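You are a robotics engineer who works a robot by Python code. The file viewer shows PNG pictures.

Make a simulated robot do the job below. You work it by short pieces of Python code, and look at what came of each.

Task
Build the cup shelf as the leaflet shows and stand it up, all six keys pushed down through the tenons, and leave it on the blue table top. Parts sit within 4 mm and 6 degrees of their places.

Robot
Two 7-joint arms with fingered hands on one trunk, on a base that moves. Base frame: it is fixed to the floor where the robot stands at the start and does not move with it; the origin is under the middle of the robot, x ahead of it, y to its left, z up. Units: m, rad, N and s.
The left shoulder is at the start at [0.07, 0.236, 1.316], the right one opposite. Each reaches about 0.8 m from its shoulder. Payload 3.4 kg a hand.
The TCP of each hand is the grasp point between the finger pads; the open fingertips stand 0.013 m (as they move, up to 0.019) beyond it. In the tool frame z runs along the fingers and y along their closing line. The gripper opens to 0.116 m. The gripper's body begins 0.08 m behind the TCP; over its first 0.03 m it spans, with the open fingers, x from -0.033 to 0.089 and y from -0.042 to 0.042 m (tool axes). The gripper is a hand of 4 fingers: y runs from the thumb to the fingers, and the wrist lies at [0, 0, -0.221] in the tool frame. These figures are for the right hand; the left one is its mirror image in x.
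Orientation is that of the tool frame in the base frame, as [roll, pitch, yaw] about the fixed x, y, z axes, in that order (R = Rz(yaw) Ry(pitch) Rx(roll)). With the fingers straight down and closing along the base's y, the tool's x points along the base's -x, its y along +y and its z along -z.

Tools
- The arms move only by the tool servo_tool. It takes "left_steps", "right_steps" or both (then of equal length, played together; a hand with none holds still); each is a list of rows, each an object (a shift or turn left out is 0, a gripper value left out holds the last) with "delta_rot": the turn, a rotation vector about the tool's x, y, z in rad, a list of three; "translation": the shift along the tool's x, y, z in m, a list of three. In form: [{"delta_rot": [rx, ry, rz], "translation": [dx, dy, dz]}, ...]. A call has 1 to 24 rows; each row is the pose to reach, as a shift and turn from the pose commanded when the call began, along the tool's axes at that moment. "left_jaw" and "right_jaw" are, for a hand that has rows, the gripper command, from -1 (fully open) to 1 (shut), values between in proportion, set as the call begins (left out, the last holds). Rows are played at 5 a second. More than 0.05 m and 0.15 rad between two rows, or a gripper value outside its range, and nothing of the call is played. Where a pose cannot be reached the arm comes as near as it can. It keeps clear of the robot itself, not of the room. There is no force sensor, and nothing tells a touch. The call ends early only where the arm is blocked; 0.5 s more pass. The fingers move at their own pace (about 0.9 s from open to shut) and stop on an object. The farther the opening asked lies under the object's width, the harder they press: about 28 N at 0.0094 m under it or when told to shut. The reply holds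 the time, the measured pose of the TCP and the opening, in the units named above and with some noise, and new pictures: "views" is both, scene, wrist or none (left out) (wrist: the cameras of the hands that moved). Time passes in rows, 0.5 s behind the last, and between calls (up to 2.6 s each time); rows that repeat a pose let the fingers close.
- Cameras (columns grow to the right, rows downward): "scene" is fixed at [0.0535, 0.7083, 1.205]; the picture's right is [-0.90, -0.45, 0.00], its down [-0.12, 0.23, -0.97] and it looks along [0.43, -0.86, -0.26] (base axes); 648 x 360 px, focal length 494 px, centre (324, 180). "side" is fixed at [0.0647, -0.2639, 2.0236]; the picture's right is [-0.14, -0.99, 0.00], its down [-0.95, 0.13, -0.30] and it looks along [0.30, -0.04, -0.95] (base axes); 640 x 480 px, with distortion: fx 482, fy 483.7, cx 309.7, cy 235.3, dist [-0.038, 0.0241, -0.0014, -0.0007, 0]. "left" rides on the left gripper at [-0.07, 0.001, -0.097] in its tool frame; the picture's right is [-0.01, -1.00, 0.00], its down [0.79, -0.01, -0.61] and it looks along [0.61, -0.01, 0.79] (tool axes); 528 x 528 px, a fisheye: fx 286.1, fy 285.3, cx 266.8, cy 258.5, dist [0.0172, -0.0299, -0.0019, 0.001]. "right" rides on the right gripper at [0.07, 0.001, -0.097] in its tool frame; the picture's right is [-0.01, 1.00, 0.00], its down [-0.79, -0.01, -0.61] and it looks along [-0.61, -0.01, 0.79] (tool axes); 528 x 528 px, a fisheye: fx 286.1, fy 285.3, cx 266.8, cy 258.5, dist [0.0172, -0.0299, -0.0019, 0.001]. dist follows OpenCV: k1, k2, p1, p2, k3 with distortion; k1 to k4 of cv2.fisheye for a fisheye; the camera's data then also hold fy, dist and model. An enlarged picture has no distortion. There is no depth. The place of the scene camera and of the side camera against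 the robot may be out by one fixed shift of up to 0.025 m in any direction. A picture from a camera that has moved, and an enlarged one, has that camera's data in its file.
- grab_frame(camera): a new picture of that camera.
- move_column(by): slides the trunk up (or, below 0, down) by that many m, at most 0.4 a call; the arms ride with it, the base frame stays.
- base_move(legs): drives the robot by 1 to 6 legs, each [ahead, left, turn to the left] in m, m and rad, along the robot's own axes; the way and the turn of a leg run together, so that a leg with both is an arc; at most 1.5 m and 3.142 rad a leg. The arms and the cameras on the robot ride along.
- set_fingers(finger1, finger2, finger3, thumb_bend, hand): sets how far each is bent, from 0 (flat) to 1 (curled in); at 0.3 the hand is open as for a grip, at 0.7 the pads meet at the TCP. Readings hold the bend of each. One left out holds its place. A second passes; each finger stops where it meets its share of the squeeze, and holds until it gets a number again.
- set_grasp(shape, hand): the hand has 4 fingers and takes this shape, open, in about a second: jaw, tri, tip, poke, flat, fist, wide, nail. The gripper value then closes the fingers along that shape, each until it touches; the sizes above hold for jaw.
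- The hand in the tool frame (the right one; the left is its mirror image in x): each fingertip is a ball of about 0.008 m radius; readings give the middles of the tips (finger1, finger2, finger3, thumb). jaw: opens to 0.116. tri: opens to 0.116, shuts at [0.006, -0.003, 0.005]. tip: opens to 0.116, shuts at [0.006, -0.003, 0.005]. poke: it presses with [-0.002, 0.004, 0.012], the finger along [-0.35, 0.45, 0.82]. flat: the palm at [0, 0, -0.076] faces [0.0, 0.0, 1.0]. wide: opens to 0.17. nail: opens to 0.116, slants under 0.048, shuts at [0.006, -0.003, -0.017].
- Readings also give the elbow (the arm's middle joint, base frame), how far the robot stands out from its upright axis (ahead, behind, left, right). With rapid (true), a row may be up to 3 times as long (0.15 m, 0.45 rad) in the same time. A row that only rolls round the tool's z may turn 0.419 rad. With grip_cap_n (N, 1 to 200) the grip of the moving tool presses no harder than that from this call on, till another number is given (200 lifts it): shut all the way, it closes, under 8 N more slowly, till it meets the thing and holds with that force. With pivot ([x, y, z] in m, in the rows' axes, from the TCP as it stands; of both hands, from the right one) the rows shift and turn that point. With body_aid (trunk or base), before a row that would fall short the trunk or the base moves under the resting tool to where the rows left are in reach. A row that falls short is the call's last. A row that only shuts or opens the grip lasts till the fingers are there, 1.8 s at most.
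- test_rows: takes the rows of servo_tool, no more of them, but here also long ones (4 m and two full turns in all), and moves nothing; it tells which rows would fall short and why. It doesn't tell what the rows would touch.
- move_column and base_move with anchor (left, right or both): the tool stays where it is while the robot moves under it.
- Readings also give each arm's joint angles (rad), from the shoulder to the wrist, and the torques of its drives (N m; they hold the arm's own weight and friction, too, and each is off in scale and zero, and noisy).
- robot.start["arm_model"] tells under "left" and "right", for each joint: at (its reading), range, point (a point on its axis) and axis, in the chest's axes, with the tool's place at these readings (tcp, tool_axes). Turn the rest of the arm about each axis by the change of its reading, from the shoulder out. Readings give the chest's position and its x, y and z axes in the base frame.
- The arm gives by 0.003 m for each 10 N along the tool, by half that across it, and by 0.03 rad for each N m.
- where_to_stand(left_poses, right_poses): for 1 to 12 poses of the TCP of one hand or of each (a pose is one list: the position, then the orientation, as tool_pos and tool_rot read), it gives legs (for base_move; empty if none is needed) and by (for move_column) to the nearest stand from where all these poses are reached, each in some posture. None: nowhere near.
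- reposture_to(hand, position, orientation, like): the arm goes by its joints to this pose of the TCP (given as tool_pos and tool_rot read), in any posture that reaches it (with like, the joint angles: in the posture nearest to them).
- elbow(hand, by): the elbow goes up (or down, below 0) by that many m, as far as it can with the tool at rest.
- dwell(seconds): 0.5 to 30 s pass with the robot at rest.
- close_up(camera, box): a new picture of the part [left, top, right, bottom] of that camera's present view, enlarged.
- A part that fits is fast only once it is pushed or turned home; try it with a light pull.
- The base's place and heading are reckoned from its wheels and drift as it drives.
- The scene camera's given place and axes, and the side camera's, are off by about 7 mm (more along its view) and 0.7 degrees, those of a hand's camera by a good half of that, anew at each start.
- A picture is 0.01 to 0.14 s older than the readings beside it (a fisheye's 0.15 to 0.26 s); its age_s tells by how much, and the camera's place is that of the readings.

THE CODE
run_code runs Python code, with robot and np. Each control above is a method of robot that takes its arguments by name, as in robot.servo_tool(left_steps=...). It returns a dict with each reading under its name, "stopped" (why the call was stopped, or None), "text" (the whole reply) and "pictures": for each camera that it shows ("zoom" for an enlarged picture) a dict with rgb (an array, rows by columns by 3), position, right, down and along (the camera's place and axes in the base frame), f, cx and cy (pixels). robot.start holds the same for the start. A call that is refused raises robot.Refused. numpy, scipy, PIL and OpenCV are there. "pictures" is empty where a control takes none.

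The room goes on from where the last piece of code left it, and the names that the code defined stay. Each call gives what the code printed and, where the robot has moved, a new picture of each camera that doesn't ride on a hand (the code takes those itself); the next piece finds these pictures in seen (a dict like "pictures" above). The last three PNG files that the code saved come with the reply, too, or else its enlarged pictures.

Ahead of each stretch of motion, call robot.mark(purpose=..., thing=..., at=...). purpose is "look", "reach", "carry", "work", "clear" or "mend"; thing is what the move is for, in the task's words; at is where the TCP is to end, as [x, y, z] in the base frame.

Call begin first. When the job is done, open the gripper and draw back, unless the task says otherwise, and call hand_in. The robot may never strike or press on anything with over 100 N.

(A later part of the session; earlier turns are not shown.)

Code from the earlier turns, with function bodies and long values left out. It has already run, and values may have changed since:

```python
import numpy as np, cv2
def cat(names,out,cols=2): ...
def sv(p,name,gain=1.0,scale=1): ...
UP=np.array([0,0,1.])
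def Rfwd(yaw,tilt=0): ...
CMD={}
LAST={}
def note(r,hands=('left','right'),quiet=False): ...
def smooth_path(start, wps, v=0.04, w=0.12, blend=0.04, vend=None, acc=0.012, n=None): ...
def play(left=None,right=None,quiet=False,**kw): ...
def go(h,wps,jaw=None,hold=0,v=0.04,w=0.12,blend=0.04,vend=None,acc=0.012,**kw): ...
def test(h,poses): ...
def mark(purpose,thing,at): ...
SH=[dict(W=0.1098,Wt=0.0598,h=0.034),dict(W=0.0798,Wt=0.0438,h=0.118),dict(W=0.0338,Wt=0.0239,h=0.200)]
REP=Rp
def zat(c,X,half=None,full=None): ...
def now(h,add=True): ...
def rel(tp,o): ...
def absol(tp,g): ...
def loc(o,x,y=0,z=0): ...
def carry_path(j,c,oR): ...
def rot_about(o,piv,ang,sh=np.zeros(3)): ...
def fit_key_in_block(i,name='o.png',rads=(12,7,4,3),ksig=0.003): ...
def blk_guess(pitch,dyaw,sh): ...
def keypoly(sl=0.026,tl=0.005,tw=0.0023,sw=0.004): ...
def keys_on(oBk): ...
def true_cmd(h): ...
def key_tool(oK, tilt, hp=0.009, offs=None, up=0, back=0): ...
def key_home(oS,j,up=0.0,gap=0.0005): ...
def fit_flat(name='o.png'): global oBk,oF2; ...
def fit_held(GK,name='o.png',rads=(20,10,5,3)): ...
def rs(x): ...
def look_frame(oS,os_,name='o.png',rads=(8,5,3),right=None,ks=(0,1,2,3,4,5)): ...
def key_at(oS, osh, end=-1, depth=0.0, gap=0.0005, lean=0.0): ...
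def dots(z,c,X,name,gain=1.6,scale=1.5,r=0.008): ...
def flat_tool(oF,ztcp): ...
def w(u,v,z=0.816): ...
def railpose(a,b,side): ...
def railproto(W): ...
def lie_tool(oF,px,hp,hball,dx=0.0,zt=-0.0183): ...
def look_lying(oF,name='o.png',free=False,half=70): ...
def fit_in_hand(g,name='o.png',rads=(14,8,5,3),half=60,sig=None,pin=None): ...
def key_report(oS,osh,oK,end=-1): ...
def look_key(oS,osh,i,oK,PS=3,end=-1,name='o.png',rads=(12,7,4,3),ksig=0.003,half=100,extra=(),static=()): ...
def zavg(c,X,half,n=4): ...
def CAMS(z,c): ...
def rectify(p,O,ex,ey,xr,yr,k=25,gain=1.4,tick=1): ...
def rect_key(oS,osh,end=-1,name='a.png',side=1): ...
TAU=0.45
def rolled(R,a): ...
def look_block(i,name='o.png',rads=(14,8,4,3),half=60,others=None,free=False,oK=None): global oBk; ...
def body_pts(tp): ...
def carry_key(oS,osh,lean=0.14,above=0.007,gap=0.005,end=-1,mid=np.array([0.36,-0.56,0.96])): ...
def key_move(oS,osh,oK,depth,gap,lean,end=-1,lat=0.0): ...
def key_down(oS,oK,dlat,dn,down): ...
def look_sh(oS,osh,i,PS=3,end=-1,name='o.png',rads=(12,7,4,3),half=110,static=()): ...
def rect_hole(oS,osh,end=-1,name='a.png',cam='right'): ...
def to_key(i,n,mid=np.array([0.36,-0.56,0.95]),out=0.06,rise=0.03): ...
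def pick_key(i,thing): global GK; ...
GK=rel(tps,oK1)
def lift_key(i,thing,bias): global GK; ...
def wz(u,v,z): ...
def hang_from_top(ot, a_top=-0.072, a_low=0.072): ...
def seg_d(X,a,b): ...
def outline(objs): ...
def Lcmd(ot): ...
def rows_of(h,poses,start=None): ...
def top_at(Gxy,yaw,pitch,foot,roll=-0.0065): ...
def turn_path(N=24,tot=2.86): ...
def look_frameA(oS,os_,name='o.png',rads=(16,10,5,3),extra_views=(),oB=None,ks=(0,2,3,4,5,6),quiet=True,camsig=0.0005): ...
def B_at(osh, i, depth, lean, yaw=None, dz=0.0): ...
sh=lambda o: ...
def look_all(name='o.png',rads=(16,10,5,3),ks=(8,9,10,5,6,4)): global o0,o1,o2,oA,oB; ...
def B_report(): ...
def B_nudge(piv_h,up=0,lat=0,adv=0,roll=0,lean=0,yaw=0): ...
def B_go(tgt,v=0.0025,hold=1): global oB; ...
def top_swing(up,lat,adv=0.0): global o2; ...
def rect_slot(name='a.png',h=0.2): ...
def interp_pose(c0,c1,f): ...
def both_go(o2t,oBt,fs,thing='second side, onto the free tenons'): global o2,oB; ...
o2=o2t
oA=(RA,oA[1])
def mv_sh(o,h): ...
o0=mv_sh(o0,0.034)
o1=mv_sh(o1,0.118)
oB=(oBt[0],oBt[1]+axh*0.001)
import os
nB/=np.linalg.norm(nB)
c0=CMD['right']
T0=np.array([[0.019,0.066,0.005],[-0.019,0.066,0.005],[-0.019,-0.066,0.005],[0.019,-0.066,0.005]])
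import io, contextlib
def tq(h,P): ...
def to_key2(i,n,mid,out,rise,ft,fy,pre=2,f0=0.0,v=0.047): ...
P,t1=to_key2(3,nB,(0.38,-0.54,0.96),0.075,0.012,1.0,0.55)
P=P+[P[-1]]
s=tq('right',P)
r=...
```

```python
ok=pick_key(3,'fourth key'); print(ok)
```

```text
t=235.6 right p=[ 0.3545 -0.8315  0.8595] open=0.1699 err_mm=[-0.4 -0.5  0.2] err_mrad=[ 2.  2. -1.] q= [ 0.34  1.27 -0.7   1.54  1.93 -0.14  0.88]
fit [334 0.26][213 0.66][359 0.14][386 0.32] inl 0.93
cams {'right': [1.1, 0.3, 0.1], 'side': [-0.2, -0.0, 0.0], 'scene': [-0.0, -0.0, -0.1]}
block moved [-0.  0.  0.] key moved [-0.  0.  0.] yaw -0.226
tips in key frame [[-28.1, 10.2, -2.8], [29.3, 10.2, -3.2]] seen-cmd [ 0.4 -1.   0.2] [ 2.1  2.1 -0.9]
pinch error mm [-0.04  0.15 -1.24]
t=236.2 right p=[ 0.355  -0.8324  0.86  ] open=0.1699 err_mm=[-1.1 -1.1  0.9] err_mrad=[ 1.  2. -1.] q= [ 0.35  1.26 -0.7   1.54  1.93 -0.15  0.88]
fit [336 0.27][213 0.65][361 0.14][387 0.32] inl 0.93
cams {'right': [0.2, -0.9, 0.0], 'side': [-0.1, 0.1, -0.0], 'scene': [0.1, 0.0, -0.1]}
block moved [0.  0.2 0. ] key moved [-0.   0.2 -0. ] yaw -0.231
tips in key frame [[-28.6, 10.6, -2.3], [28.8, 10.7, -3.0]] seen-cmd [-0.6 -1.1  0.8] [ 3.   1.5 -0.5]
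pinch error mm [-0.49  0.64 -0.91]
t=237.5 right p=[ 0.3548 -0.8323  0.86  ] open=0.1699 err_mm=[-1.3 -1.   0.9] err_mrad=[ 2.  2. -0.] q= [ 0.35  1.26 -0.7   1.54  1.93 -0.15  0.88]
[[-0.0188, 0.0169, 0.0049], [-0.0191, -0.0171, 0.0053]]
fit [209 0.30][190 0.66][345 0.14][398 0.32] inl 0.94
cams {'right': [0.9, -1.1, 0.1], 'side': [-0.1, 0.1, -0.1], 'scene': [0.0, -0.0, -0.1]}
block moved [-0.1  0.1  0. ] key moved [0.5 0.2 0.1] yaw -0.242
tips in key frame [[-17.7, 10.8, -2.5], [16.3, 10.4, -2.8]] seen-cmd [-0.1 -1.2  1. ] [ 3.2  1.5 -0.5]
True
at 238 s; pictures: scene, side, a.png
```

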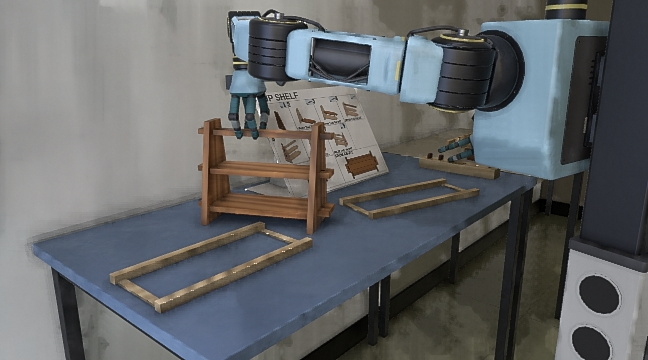

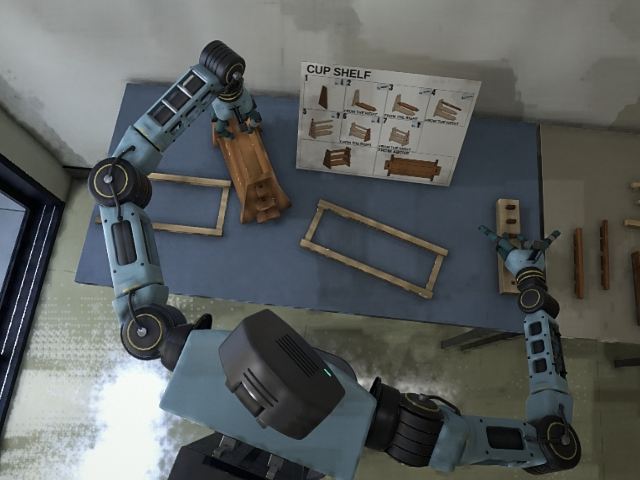

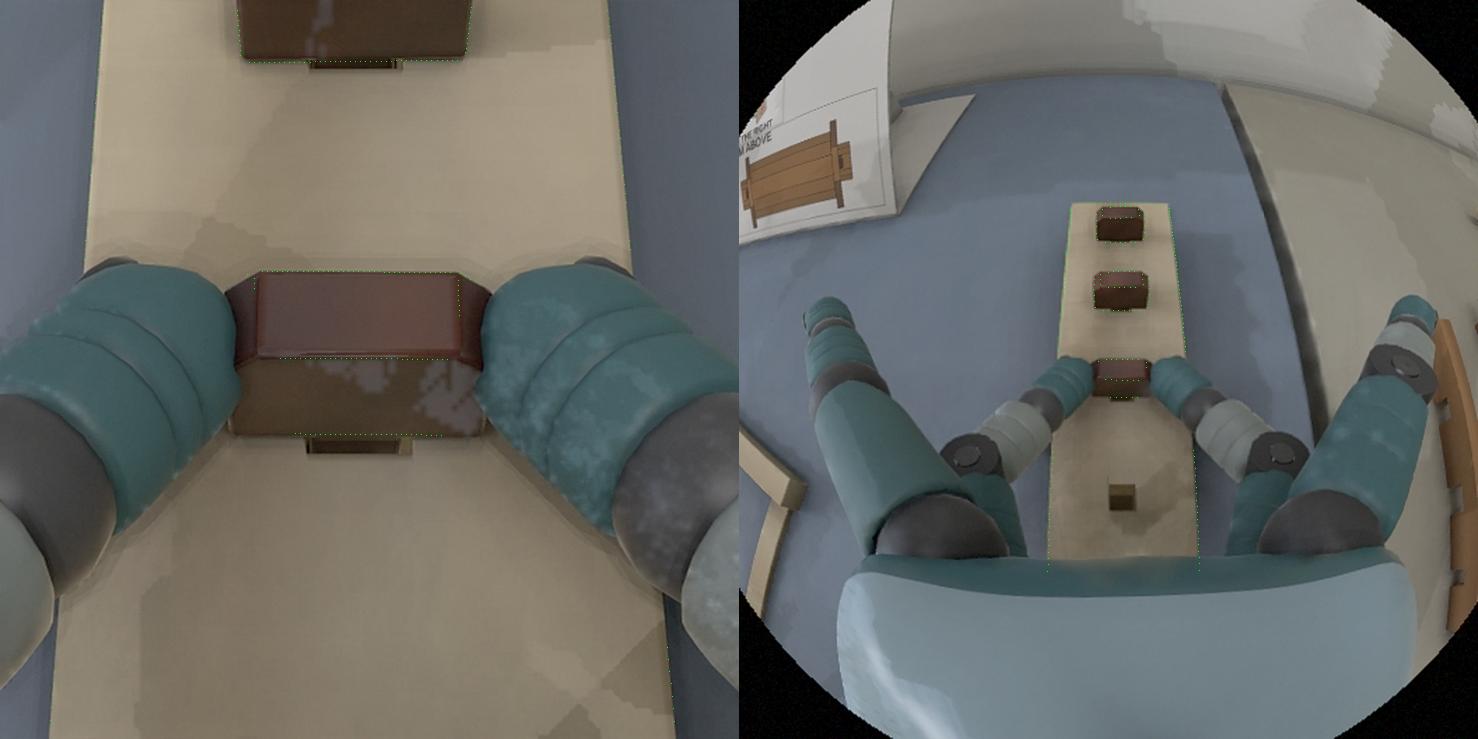

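```python
lift_key(3,'fourth key',np.array([-0.0008,-0.0005,0]))
oA,o0,o1,o2,oB=look_frameA(oA,[o0,o1,o2],oB=oB,name='b.png',rads=(10,5,3),extra_views=[('side',zat('side',loc(oB,0.1),half=53))],camsig=0.0007); B_report()
P,tK=carry_key(oB,o0,lean=0.16,end=1)
print(len(P),np.round(tK[0],4),tq('right',P[:24]))
```

```text
t=239.3 right p=[ 0.3555 -0.8336  0.8913] open=0.1699 err_mm=[ 0.2 -1.8  0.2] err_mrad=[ 1.  2. -1.] q= [ 0.45  1.35 -0.78  1.6   1.82 -0.15  1.07]
[[-0.0188, 0.0169, 0.0049], [-0.0182, -0.0159, 0.0045]]
fit [334 0.25][163 0.60][378 0.15][444 0.30] inl 0.96
cams {'right': [1.0, -1.1, -0.7], 'side': [-0.2, 0.2, -0.1], 'scene': [0.0, 0.0, -0.1]}
block moved [-0.   0.1  0. ] key moved [-0.1 -1.5 -0.4] yaw -0.235
tips in key frame [[-17.1, 10.5, -1.8], [15.7, 11.3, -2.2]] seen-cmd [ 0.1 -1.8 -0.8] [0.9 3.9 0.3]
turned [ 0.0185  0.0065 -0.0024] moved [-0.6427  0.257  -1.0094]
fit [263 0.45][213 0.84][452 0.22][523 0.29][778 0.30][371 0.23][423 0.29][356 0.22][717 0.30] inl 0.93
cams {'left': [-1.5, -0.2, 0.9], 'scene': [0.0, 0.3, -0.1], 'side': [0.2, -0.2, -0.0]}
tenon tip: out/left/up mm [ 0.44  0.15 -0.26]  roll/pitch/yaw mrad [ 0.4 -1.7 -2.4]
tenon tip: out/left/up mm [ 0.49  0.14 -0.19]  roll/pitch/yaw mrad [ 0.2 -2.1 -3.5]
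tenon tip: out/left/up mm [ 1.3  -0.19  0.67]  roll/pitch/yaw mrad [-2.8 -0.4  2.5]
side A lean out -0.0009 roll 0.0003 foot low mm -0.9 [ 0.766  -0.1632  0.7994]
pitch [0.0008, 0.0011, -0.0005] tenon end heights vs nominal [np.float64(-0.83), np.float64(-0.63), np.float64(-0.29)]
tenon 0 end vs slot: up -0.09 lateral 0.63 depth 39.62 | pitch 7 yaw 4 roll 1
tenon 1 end vs slot: up 0.10 lateral 1.03 depth 39.19 | pitch 8 yaw 5 roll 1
tenon 2 end vs slot: up 0.45 lateral -0.45 depth 39.54 | pitch 6 yaw -1 roll -2
side B lean away 0.0066 foot low mm -0.6 [ 0.5271 -0.2151  0.7997]
21 [ 0.5037 -0.2202  0.8985] every row is in reach
at 239 s; pictures: scene, side, o.png, b.png
```

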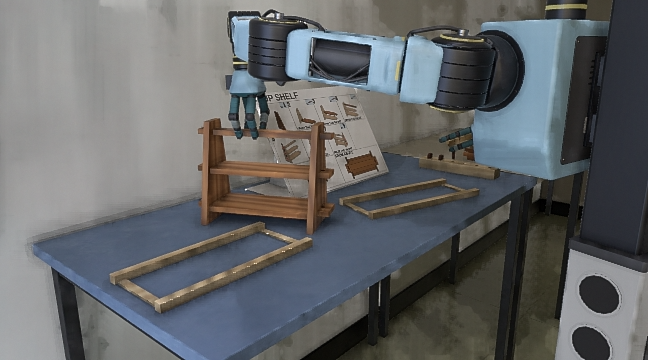

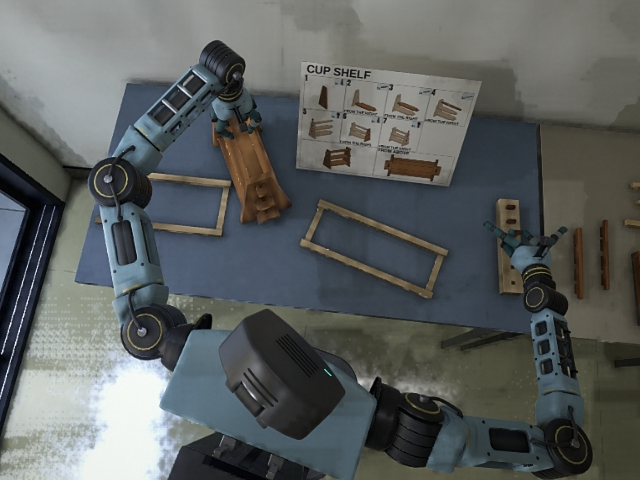

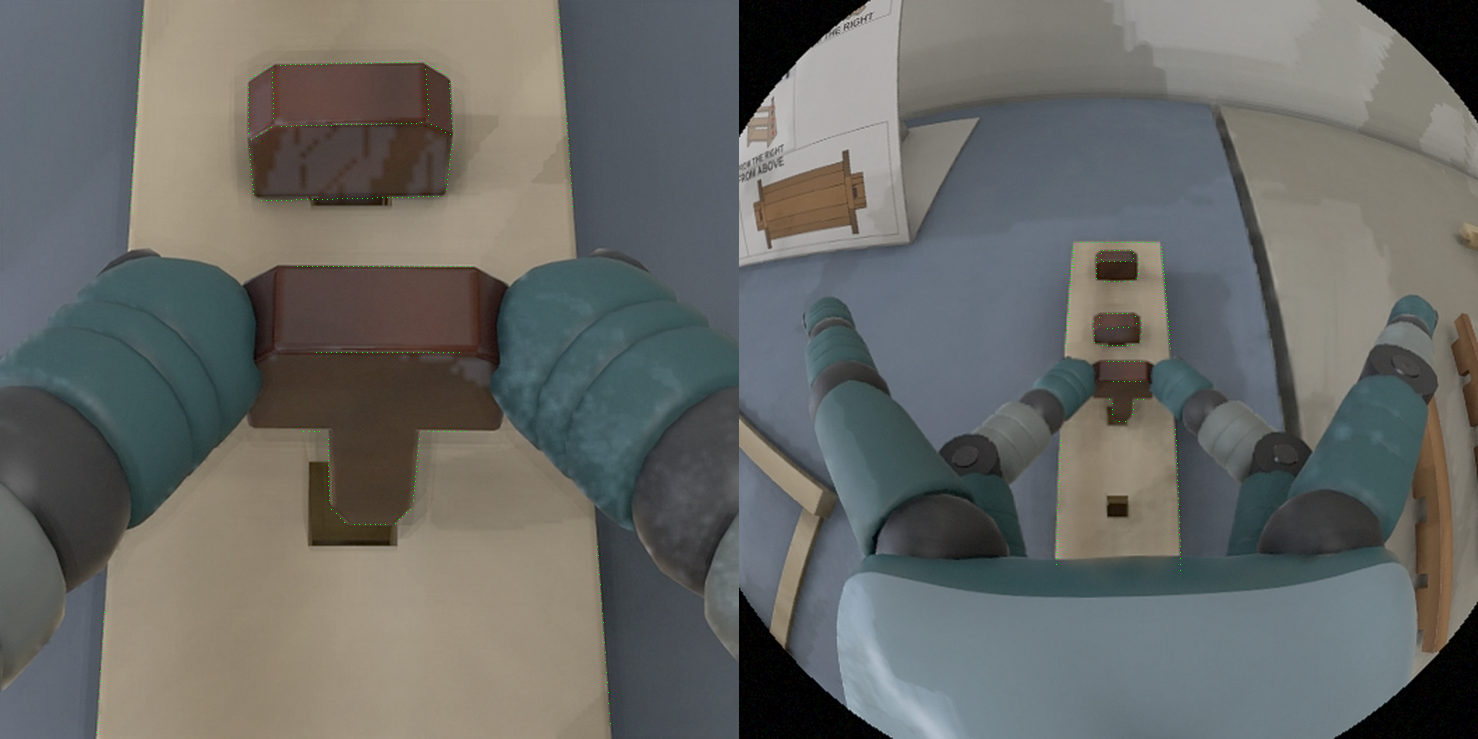

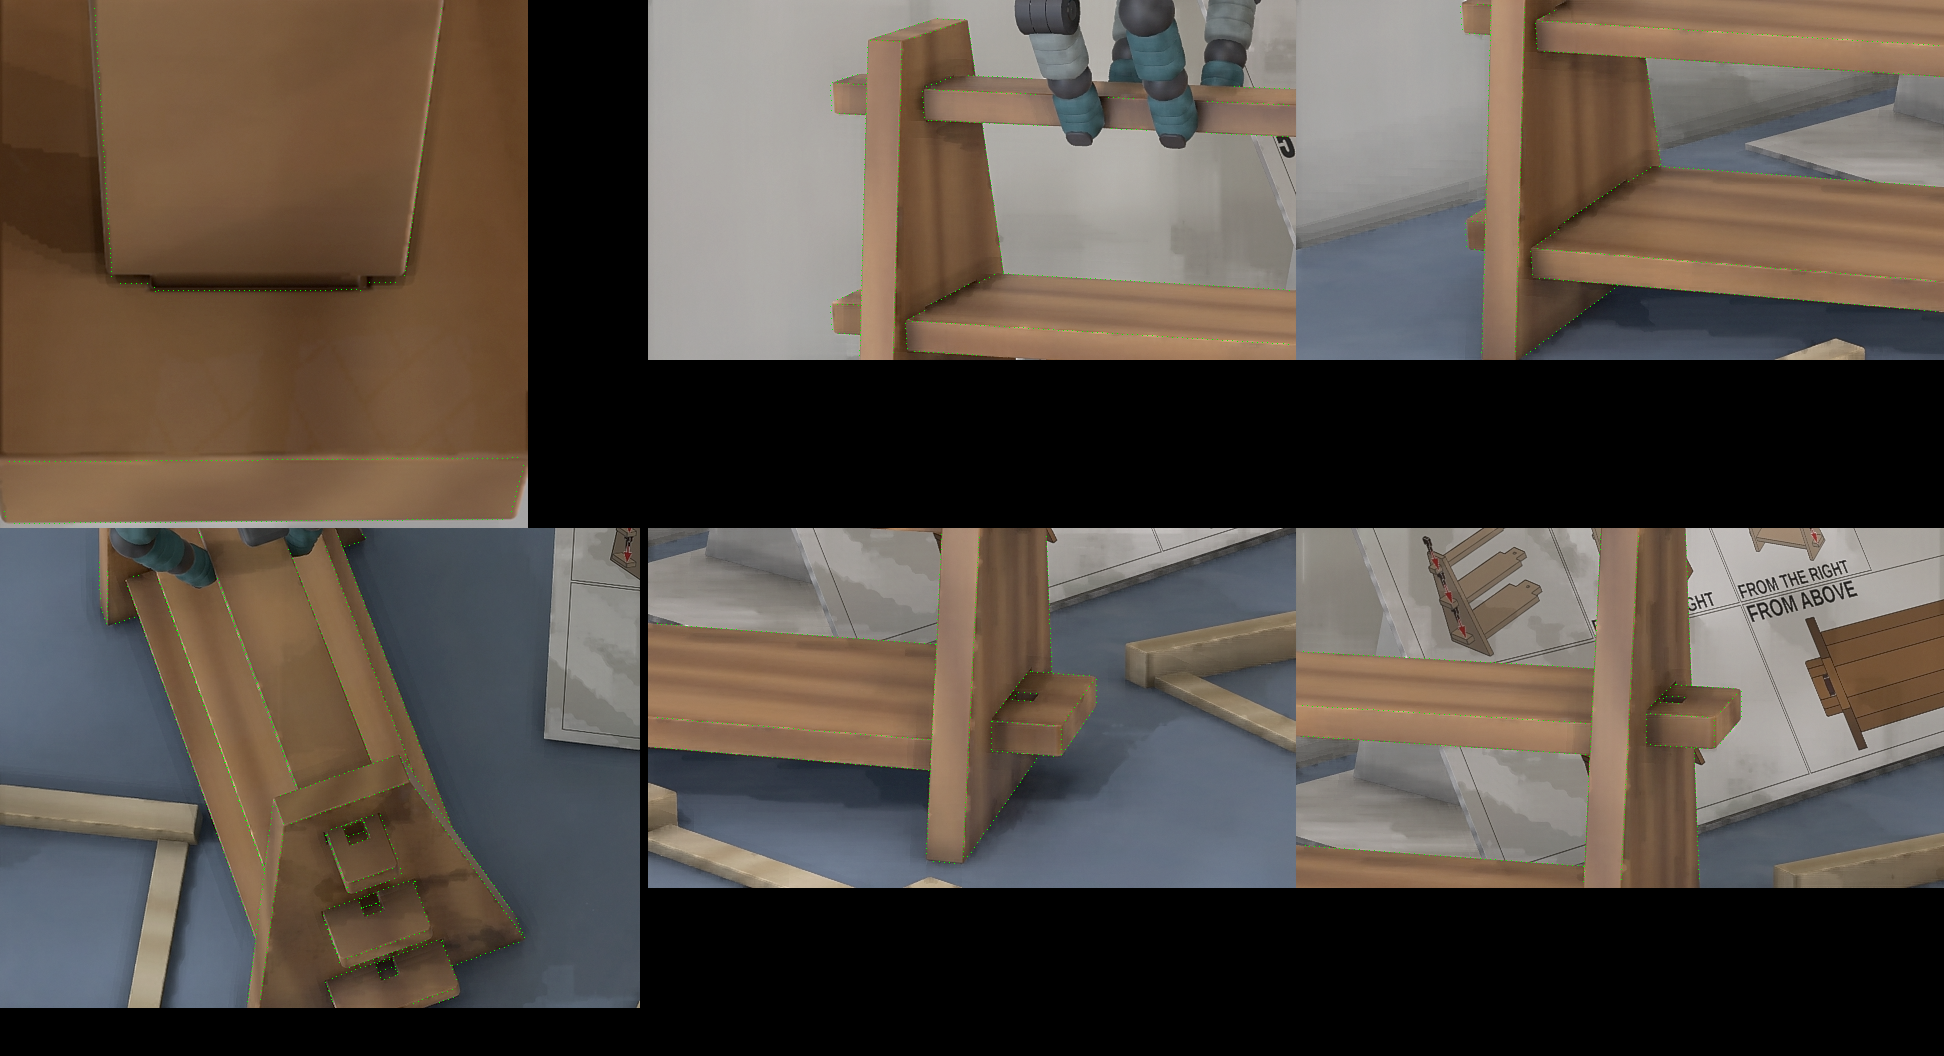

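```python
def clear_check(P,oS):
    T=np.array(LAST['right_fingertips']); worst=[]
    Pd=[CMD['right']]+list(P); dense=[interp_pose(a,b,f) for a,b in zip(Pd[:-1],Pd[1:]) for f in (0.25,0.5,0.75,1)]
    def boxd(X,lo,hi): return np.linalg.norm(np.maximum(0,np.maximum(lo-X,X-hi)),axis=-1)
    boxes={f'tenon{i}':(np.array([SH[i]['h']-0.006,-SH[i]['Wt']/2,0]),np.array([SH[i]['h']+0.006,SH[i]['Wt']/2,0.033])) for i in range(3)}
    for i,(a,b,w) in enumerate([(0,0.06,0.066),(0.06,0.12,0.056),(0.12,0.18,0.046),(0.18,0.226,0.034)]): boxes[f'side{i}']=(np.array([a,-w,-0.007]),np.array([b,w,0.007]))
    res={}
    for p,R in dense:
        X=((p+T@R.T)-oS[1])@oS[0]; k=absol((p,R),GK); K=(np.array([loc(k,0,-0.024),loc(k,0,0.016)])-oS[1])@oS[0]
        for nm,(lo,hi) in boxes.items():
            for lab,d in (('upper',boxd(X[[0,3]],lo,hi).min()-0.008),('lower',boxd(X[[1,2]],lo,hi).min()-0.008),('key',boxd(K,lo,hi).min())):
                if d<res.get(lab,(9,))[0]: res[lab]=(round(float(d),4),nm)
    print(res)
clear_check(P,oB)
for p,R in P[-7:]: print(np.round((p-oB[1])@oB[0]*1000))
```

```text
{'upper': (0.0344, 'side1'), 'lower': (0.0085, 'side1'), 'key': (0.0057, 'tenon0')}
[111. -40. 109.]
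[107. -19.  93.]
[104.  -7.  74.]
[102.  -4.  55.]
[100.  -2.  41.]
[100.  -1.  30.]
[99.  0. 23.]
at 239 s; pictures: none, as the robot has not moved
```

```python
mark('carry','fourth key, to the bottom tenon at the second side',tK[0])
r=play(right=P+[P[-1]]); print(r['right_fingertips'][1:3])
tp=now('right'); oK=absol(tp,GK)
oB,o0,oK=look_key(oB,o0,0,oK,PS=4,end=1,rads=(20,12,7,4,3),half=70)
rect_key(oB,o0,end=1)
```

```text
t=244.4 right p=[ 0.5041 -0.2208  0.8987] open=0.1699 err_mm=[ 0.4 -0.6  0.2] err_mrad=[ 3.  1. -2.] q= [ 0.44  0.11 -1.24  1.81 -0.42 -0.8   2.45]
[[-0.0188, 0.0169, 0.0049], [-0.0182, -0.0159, 0.0045]]
fit [293 0.36][527 0.31][274 0.31][242 0.32][669 0.25][625 0.28] inl 0.94
cams {'right': [-0.4, -0.7, 0.3], 'scene': [0.1, 0.1, 0.1], 'side': [0.0, 0.1, -0.1]}
tip: lateral -0.75 above 6.38 gap 5.84 | lean 0.148 yaw -0.007 roll -0.000 | hole outer wall 9.43
tips vs side (h,lat,face) [[120.9, -94.3, 23.1], [79.6, -17.5, 16.9], [80.5, 15.3, 17.4], [119.6, 91.0, 23.4]]
tips in key frame [[-93.8, 53.0, -1.5], [-17.0, 11.3, -2.0], [15.8, 12.3, -2.6], [91.5, 51.9, -3.3]]
at 244 s; pictures: scene, side, t1.png, t2.png, a.png
```

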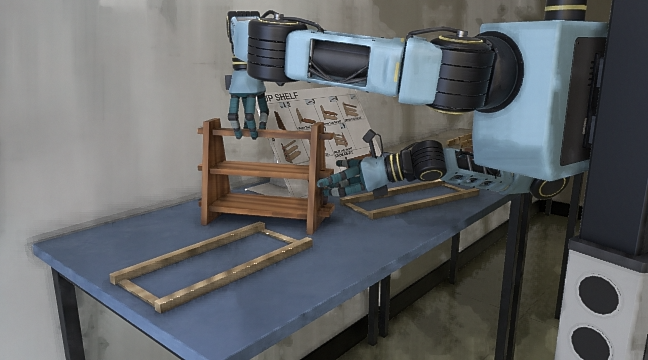

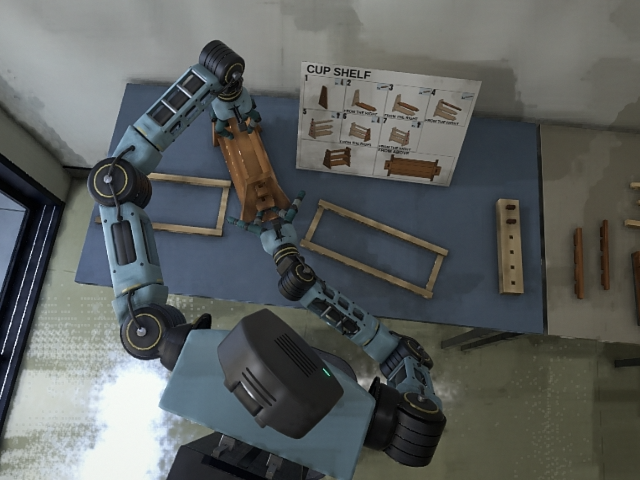

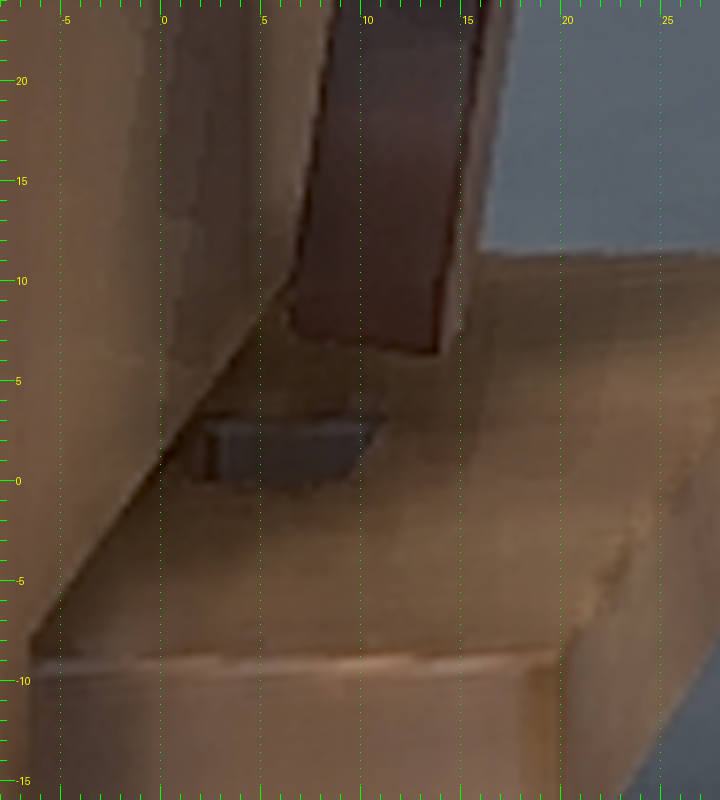

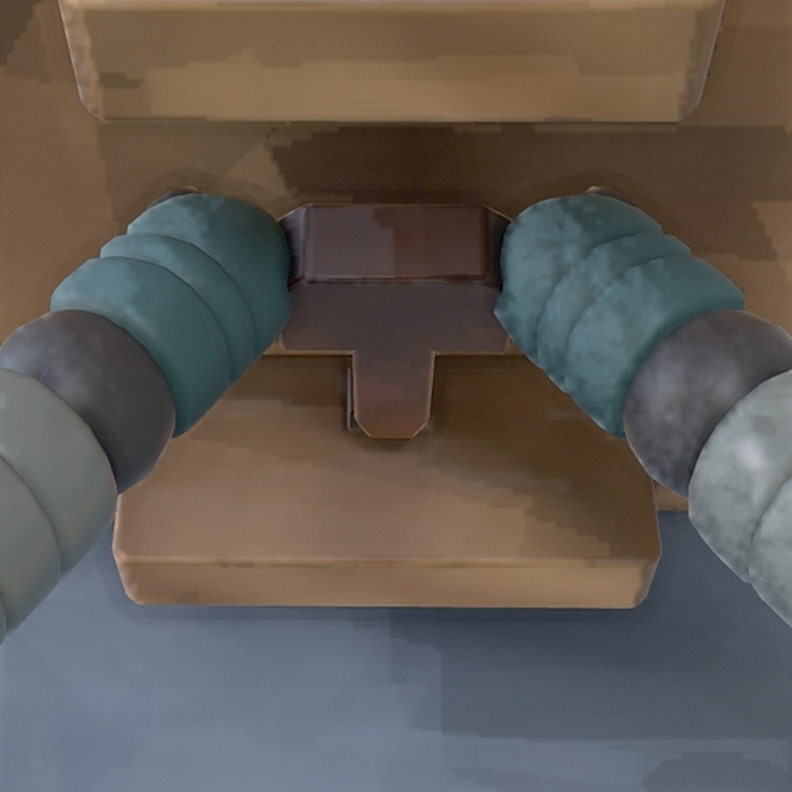

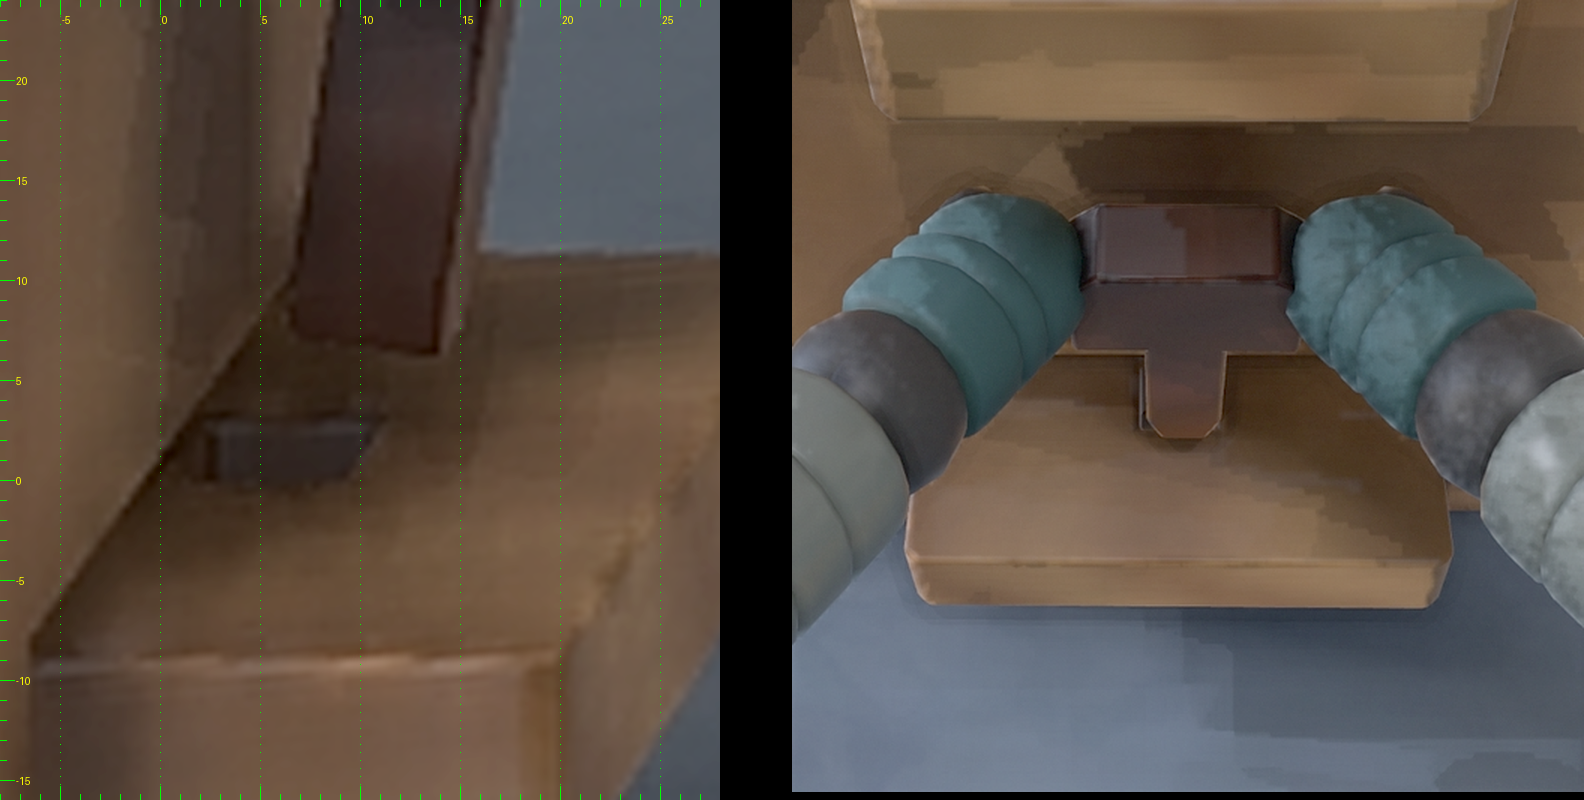

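```python
c1,kt=key_move(oB,o0,oK,-0.002,0.0002,0.168,end=1)
mark('work','fourth key, into the bottom tenon',c1[0])
r=go('right',[c1],v=0.004,acc=0.002,w=0.02,hold=1)
oB,o0,oK=look_key(oB,o0,0,kt,PS=4,end=1,rads=(12,7,4,3),half=70,name=None)
rect_key(oB,o0,end=1); 
from PIL import Image
```

```text
t=245.4 right p=[ 0.5089 -0.2194  0.8931] open=0.1699 err_mm=[ 0.9 -0.9 -0.8] err_mrad=[-3.  1.  2.] q= [ 0.43  0.1  -1.24  1.78 -0.44 -0.75  2.47]
fit [341 0.49][513 0.28][282 0.36][245 0.32][585 0.28][606 0.26] inl 0.93
cams {'right': [-0.5, -0.7, -0.4], 'scene': [0.0, 0.1, 0.1], 'side': [0.1, 0.1, -0.1]}
tip: lateral -1.26 above 0.75 gap -0.25 | lean 0.162 yaw 0.003 roll 0.000 | hole outer wall 9.31
tips vs side (h,lat,face) [[116.7, -94.6, 18.4], [75.1, -18.0, 12.2], [75.8, 14.8, 13.0], [114.4, 90.7, 20.3]]
tips in key frame [[-93.5, 54.8, -2.5], [-16.9, 12.7, -2.8], [15.9, 13.5, -3.4], [91.8, 52.8, -4.2]]
at 245 s; pictures: scene, side, t1.png, t2.png, a.png
```

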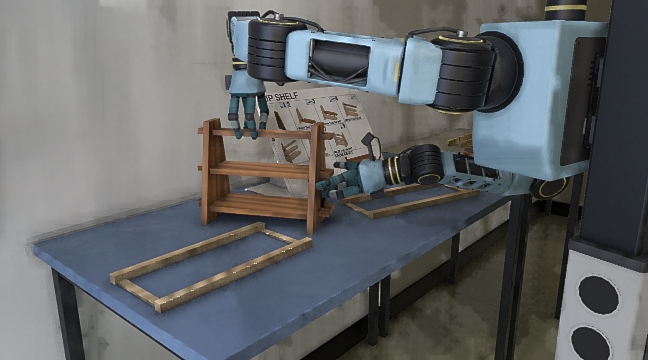

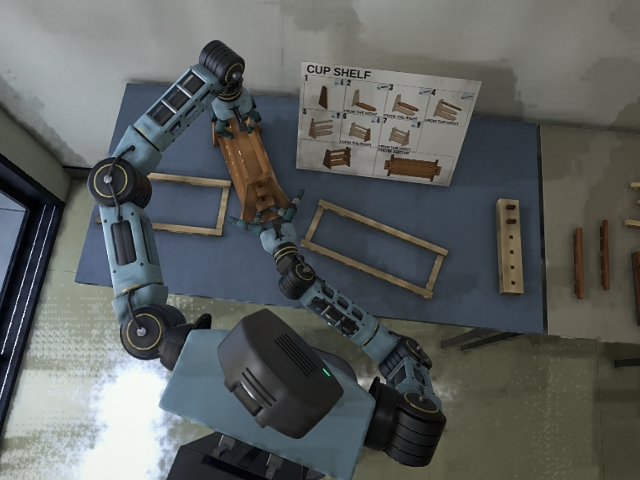

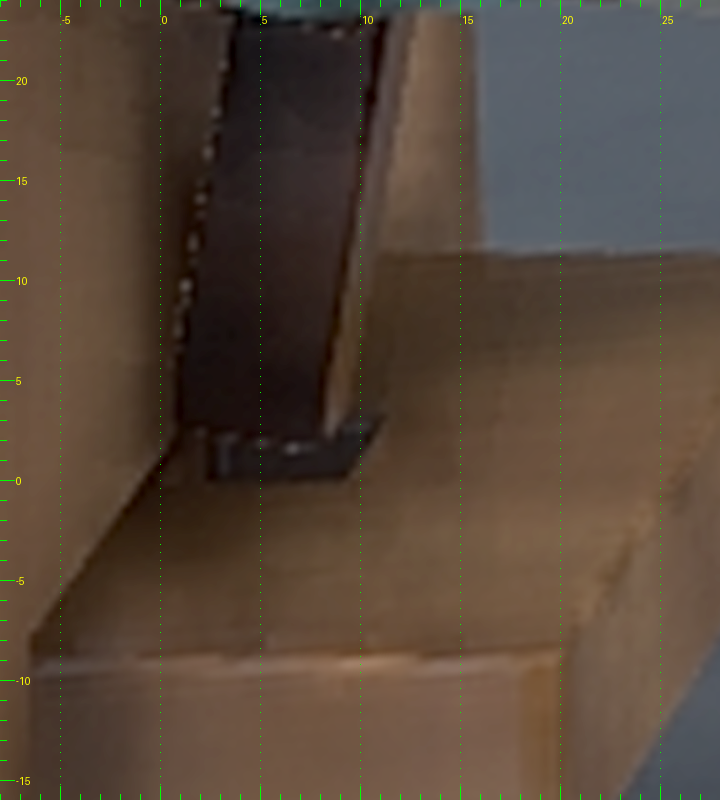

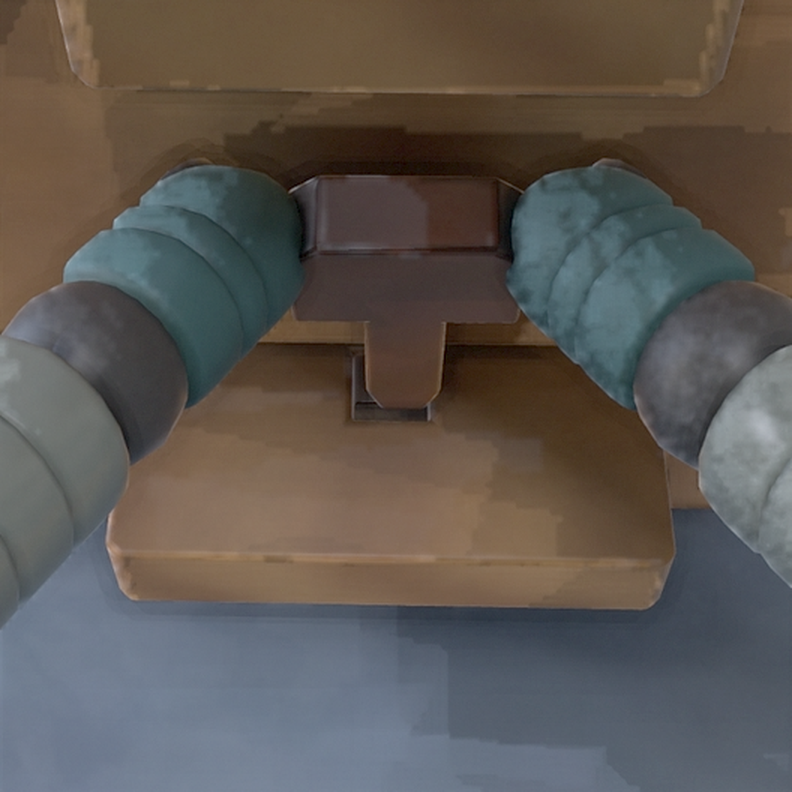

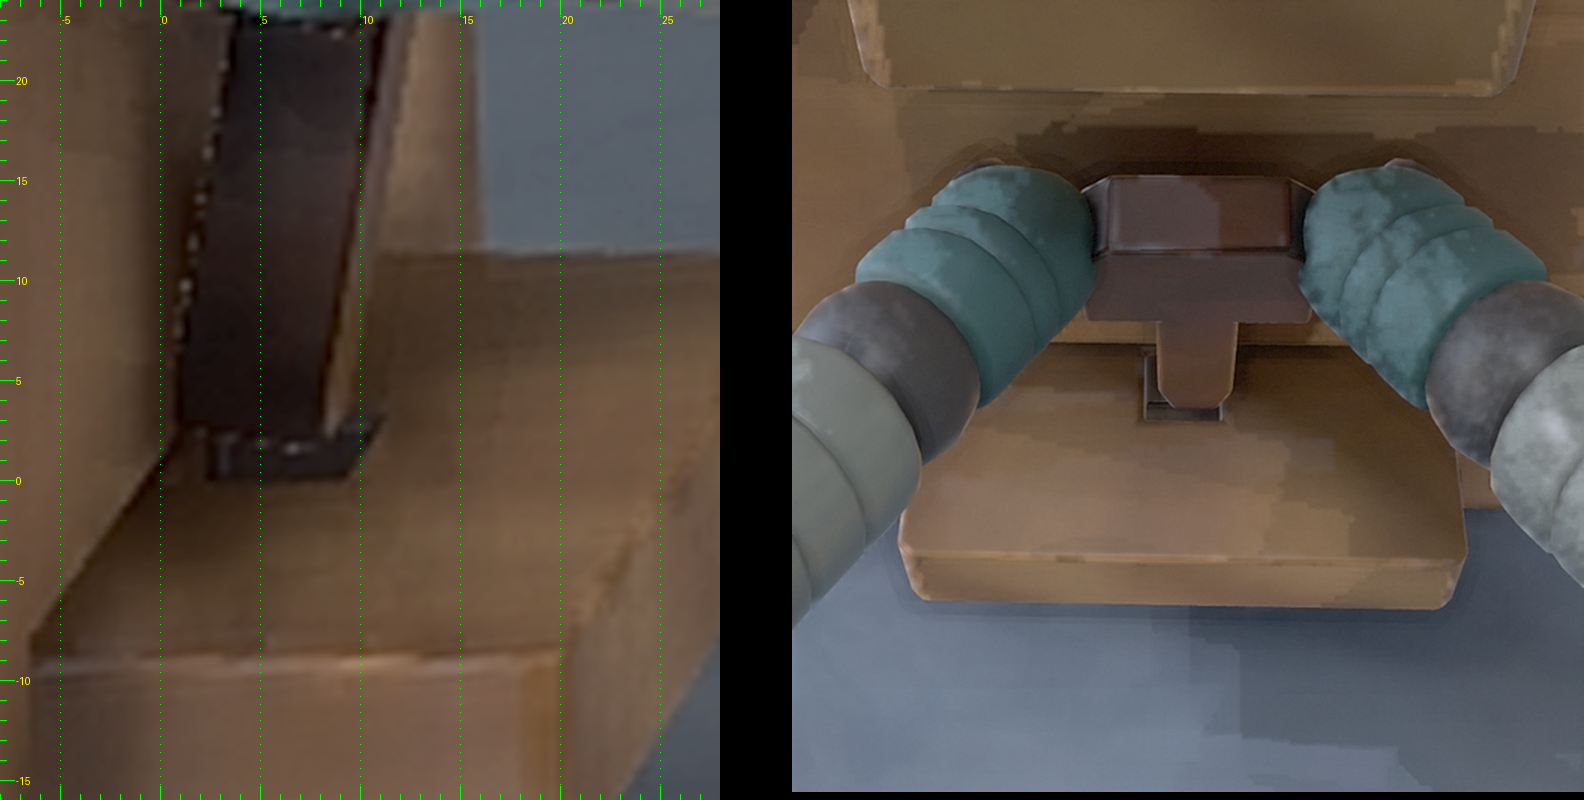

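```python
def key_down(oS,oK,dlat,dn,down,fs=(0.0,0.15,0.45,0.75,0.95,1,1)):
    c=CMD['right']; n=oS[0][:,2]; up=oS[0][:,0]; d=oK[0][:,0]*dlat-n*dn
    P=[(c[0]+d-up*down*f,c[1]) for f in fs]; mark('work','key, down into the tenon',P[-1][0]); r=play(right=P); print(r['right_fingertips'][1:3]); return (oK[0],oK[1]+P[-1][0]-c[0])
def rect_key(oS,osh,end=-1,name='a.png',side=1):
    n=oS[0][:,2]; up=oS[0][:,0]; nz=osh[0][:,2]*np.sign(osh[0][2,2]); top=loc(osh,end*0.1339)+nz*0.00575; O=top-n*((top-oS[1])@n-0.0069)
    z=zavg('scene',O+n*0.012+up*0.005,54); p=CAMS(z,'scene'); lat=oS[0][:,1]*np.sign(oS[0][:,1]@(p['position']-O))
    os.makedirs('/tmp/w',exist_ok=True)
    rectify(p,O+lat*0.004,n,up,(-8,28),(-16,24),k=20).save('/tmp/w/t1.png')
    z=zat('right',O+n*0.005+up*0.004,half=70); sv(z,'/tmp/w/t2.png',1.6,1.5); cat(['/tmp/w/t1.png','/tmp/w/t2.png'],name,2)
oK=key_down(oB,oK,0.0014,-0.0003,0.0062)
oB,o0,oK=look_key(oB,o0,0,oK,PS=4,end=1,rads=(12,7,4,3),half=70,name=None)
rect_key(oB,o0,end=1)
```

```text
t=247.1 right p=[ 0.5084 -0.2176  0.8878] open=0.1699 err_mm=[ 0.9 -0.4  0.1] err_mrad=[-3.  1.  2.] q= [ 0.42  0.1  -1.24  1.76 -0.47 -0.73  2.48]
[[-0.0188, 0.0169, 0.0049], [-0.0182, -0.0159, 0.0045]]
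fit [318 0.67][494 0.27][274 0.30][240 0.32][595 0.27][607 0.26] inl 0.93
cams {'right': [-2.2, -0.4, -0.0], 'scene': [0.2, 0.1, 0.1], 'side': [0.2, -0.0, -0.0]}
tip: lateral 0.50 above -5.61 gap 0.27 | lean 0.154 yaw 0.016 roll 0.010 | hole outer wall 9.33
tips vs side (h,lat,face) [[109.9, -93.2, 18.4], [68.4, -16.6, 12.1], [69.0, 16.2, 12.9], [107.7, 92.1, 20.1]]
tips in key frame [[-92.9, 55.3, -3.8], [-16.7, 12.4, -2.7], [16.1, 12.8, -3.0], [92.4, 51.2, -3.0]]
at 247 s; pictures: scene, side, t1.png, t2.png, a.png
```

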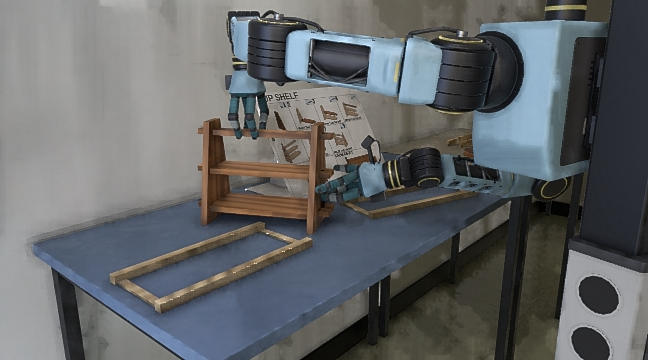

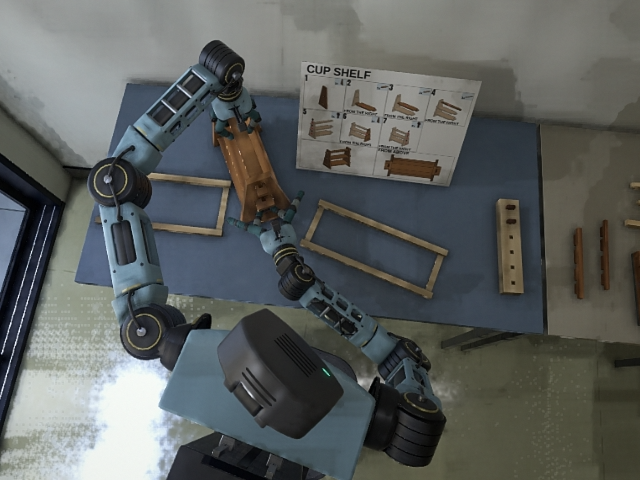

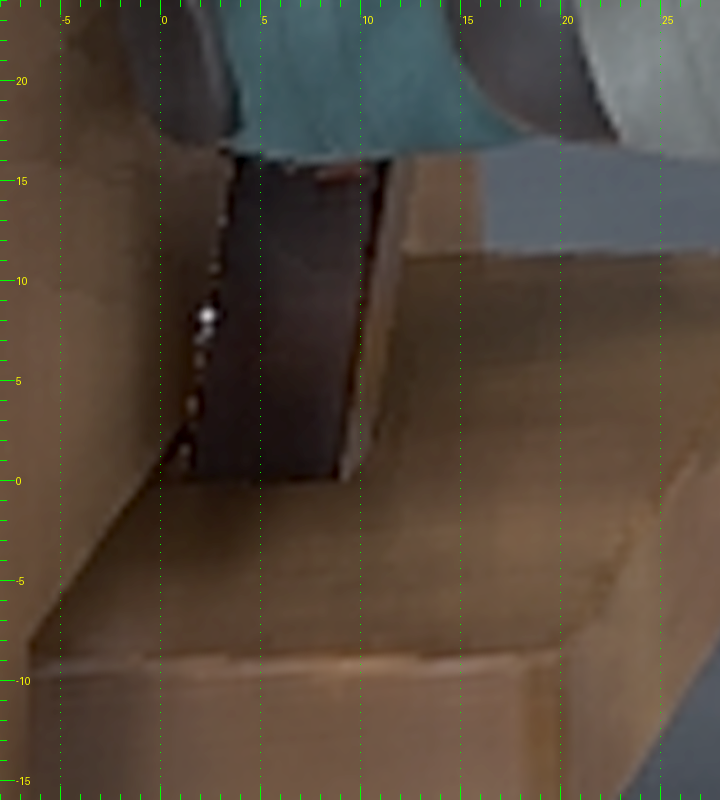

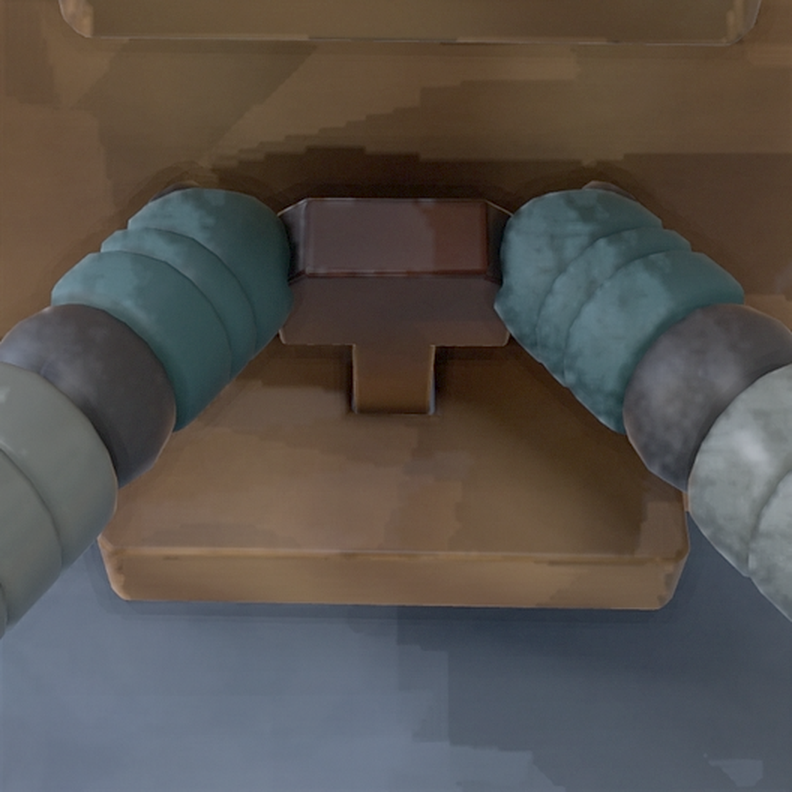

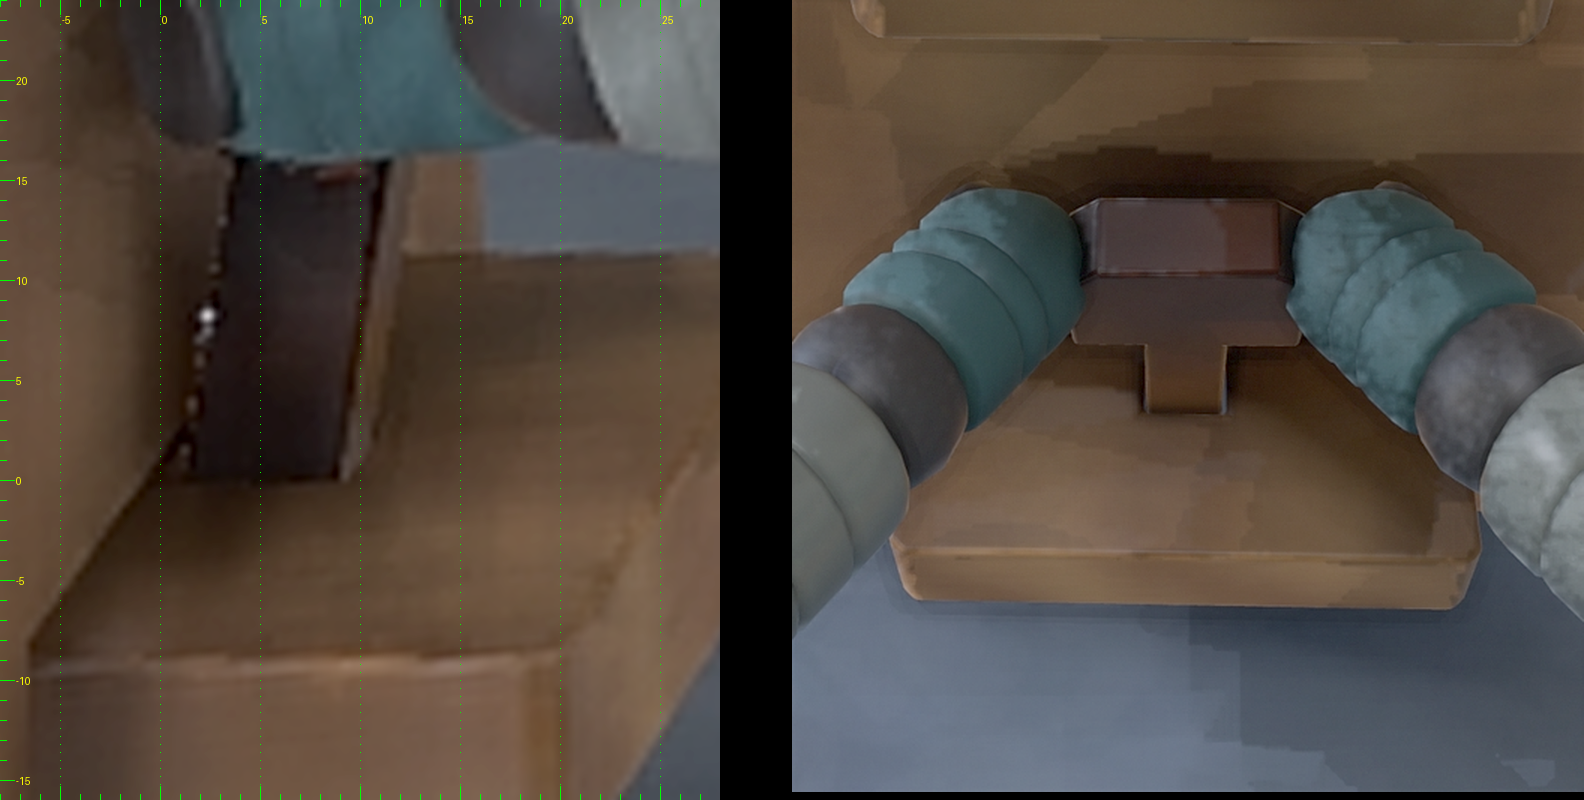

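```python
mark('clear','fourth key',CMD['right'][0])
r=robot.set_fingers(finger2=0.565,finger3=0.565,hand='right'); note(r,('right',)); print(r['right_fingertips'][1:3])
kh=key_at(oB,o0,1,depth=0.0238,gap=0.0006,lean=0.0)
oB,o0,oK=look_key(oB,o0,0,kh,PS=4,end=1,rads=(12,7,4,3),half=70,name='o.png')
rect_key(oB,o0,end=1); KB0=oK
```

```text
t=247.9 right p=[ 0.5084 -0.2173  0.8878] open=0.1699 err_mm=[ 0.9 -0.1  0.1] err_mrad=[-2.  1.  2.] q= [ 0.42  0.1  -1.24  1.76 -0.47 -0.73  2.48]
[[-0.0193, 0.029, 0.0055], [-0.0195, -0.0288, 0.0052]]
fit [438 0.58][438 0.28][287 0.38][242 0.27][629 0.28][594 0.27] inl 0.94
cams {'right': [-1.9, 0.1, -0.3], 'scene': [0.1, 0.1, 0.0], 'side': [0.2, -0.1, -0.0]}
tip: lateral -0.50 above -21.99 gap 0.92 | lean 0.004 yaw -0.028 roll -0.017 | hole outer wall 9.33
tips vs side (h,lat,face) [[109.7, -92.3, 17.8], [67.5, -27.7, 10.9], [67.4, 30.0, 12.3], [107.4, 93.0, 19.8]]
tips in key frame [[-94.0, 66.9, -10.1], [-28.6, 25.8, -5.1], [29.1, 26.7, -8.2], [91.2, 67.8, -17.3]]
at 248 s; pictures: scene, side, t1.png, t2.png, a.png
```

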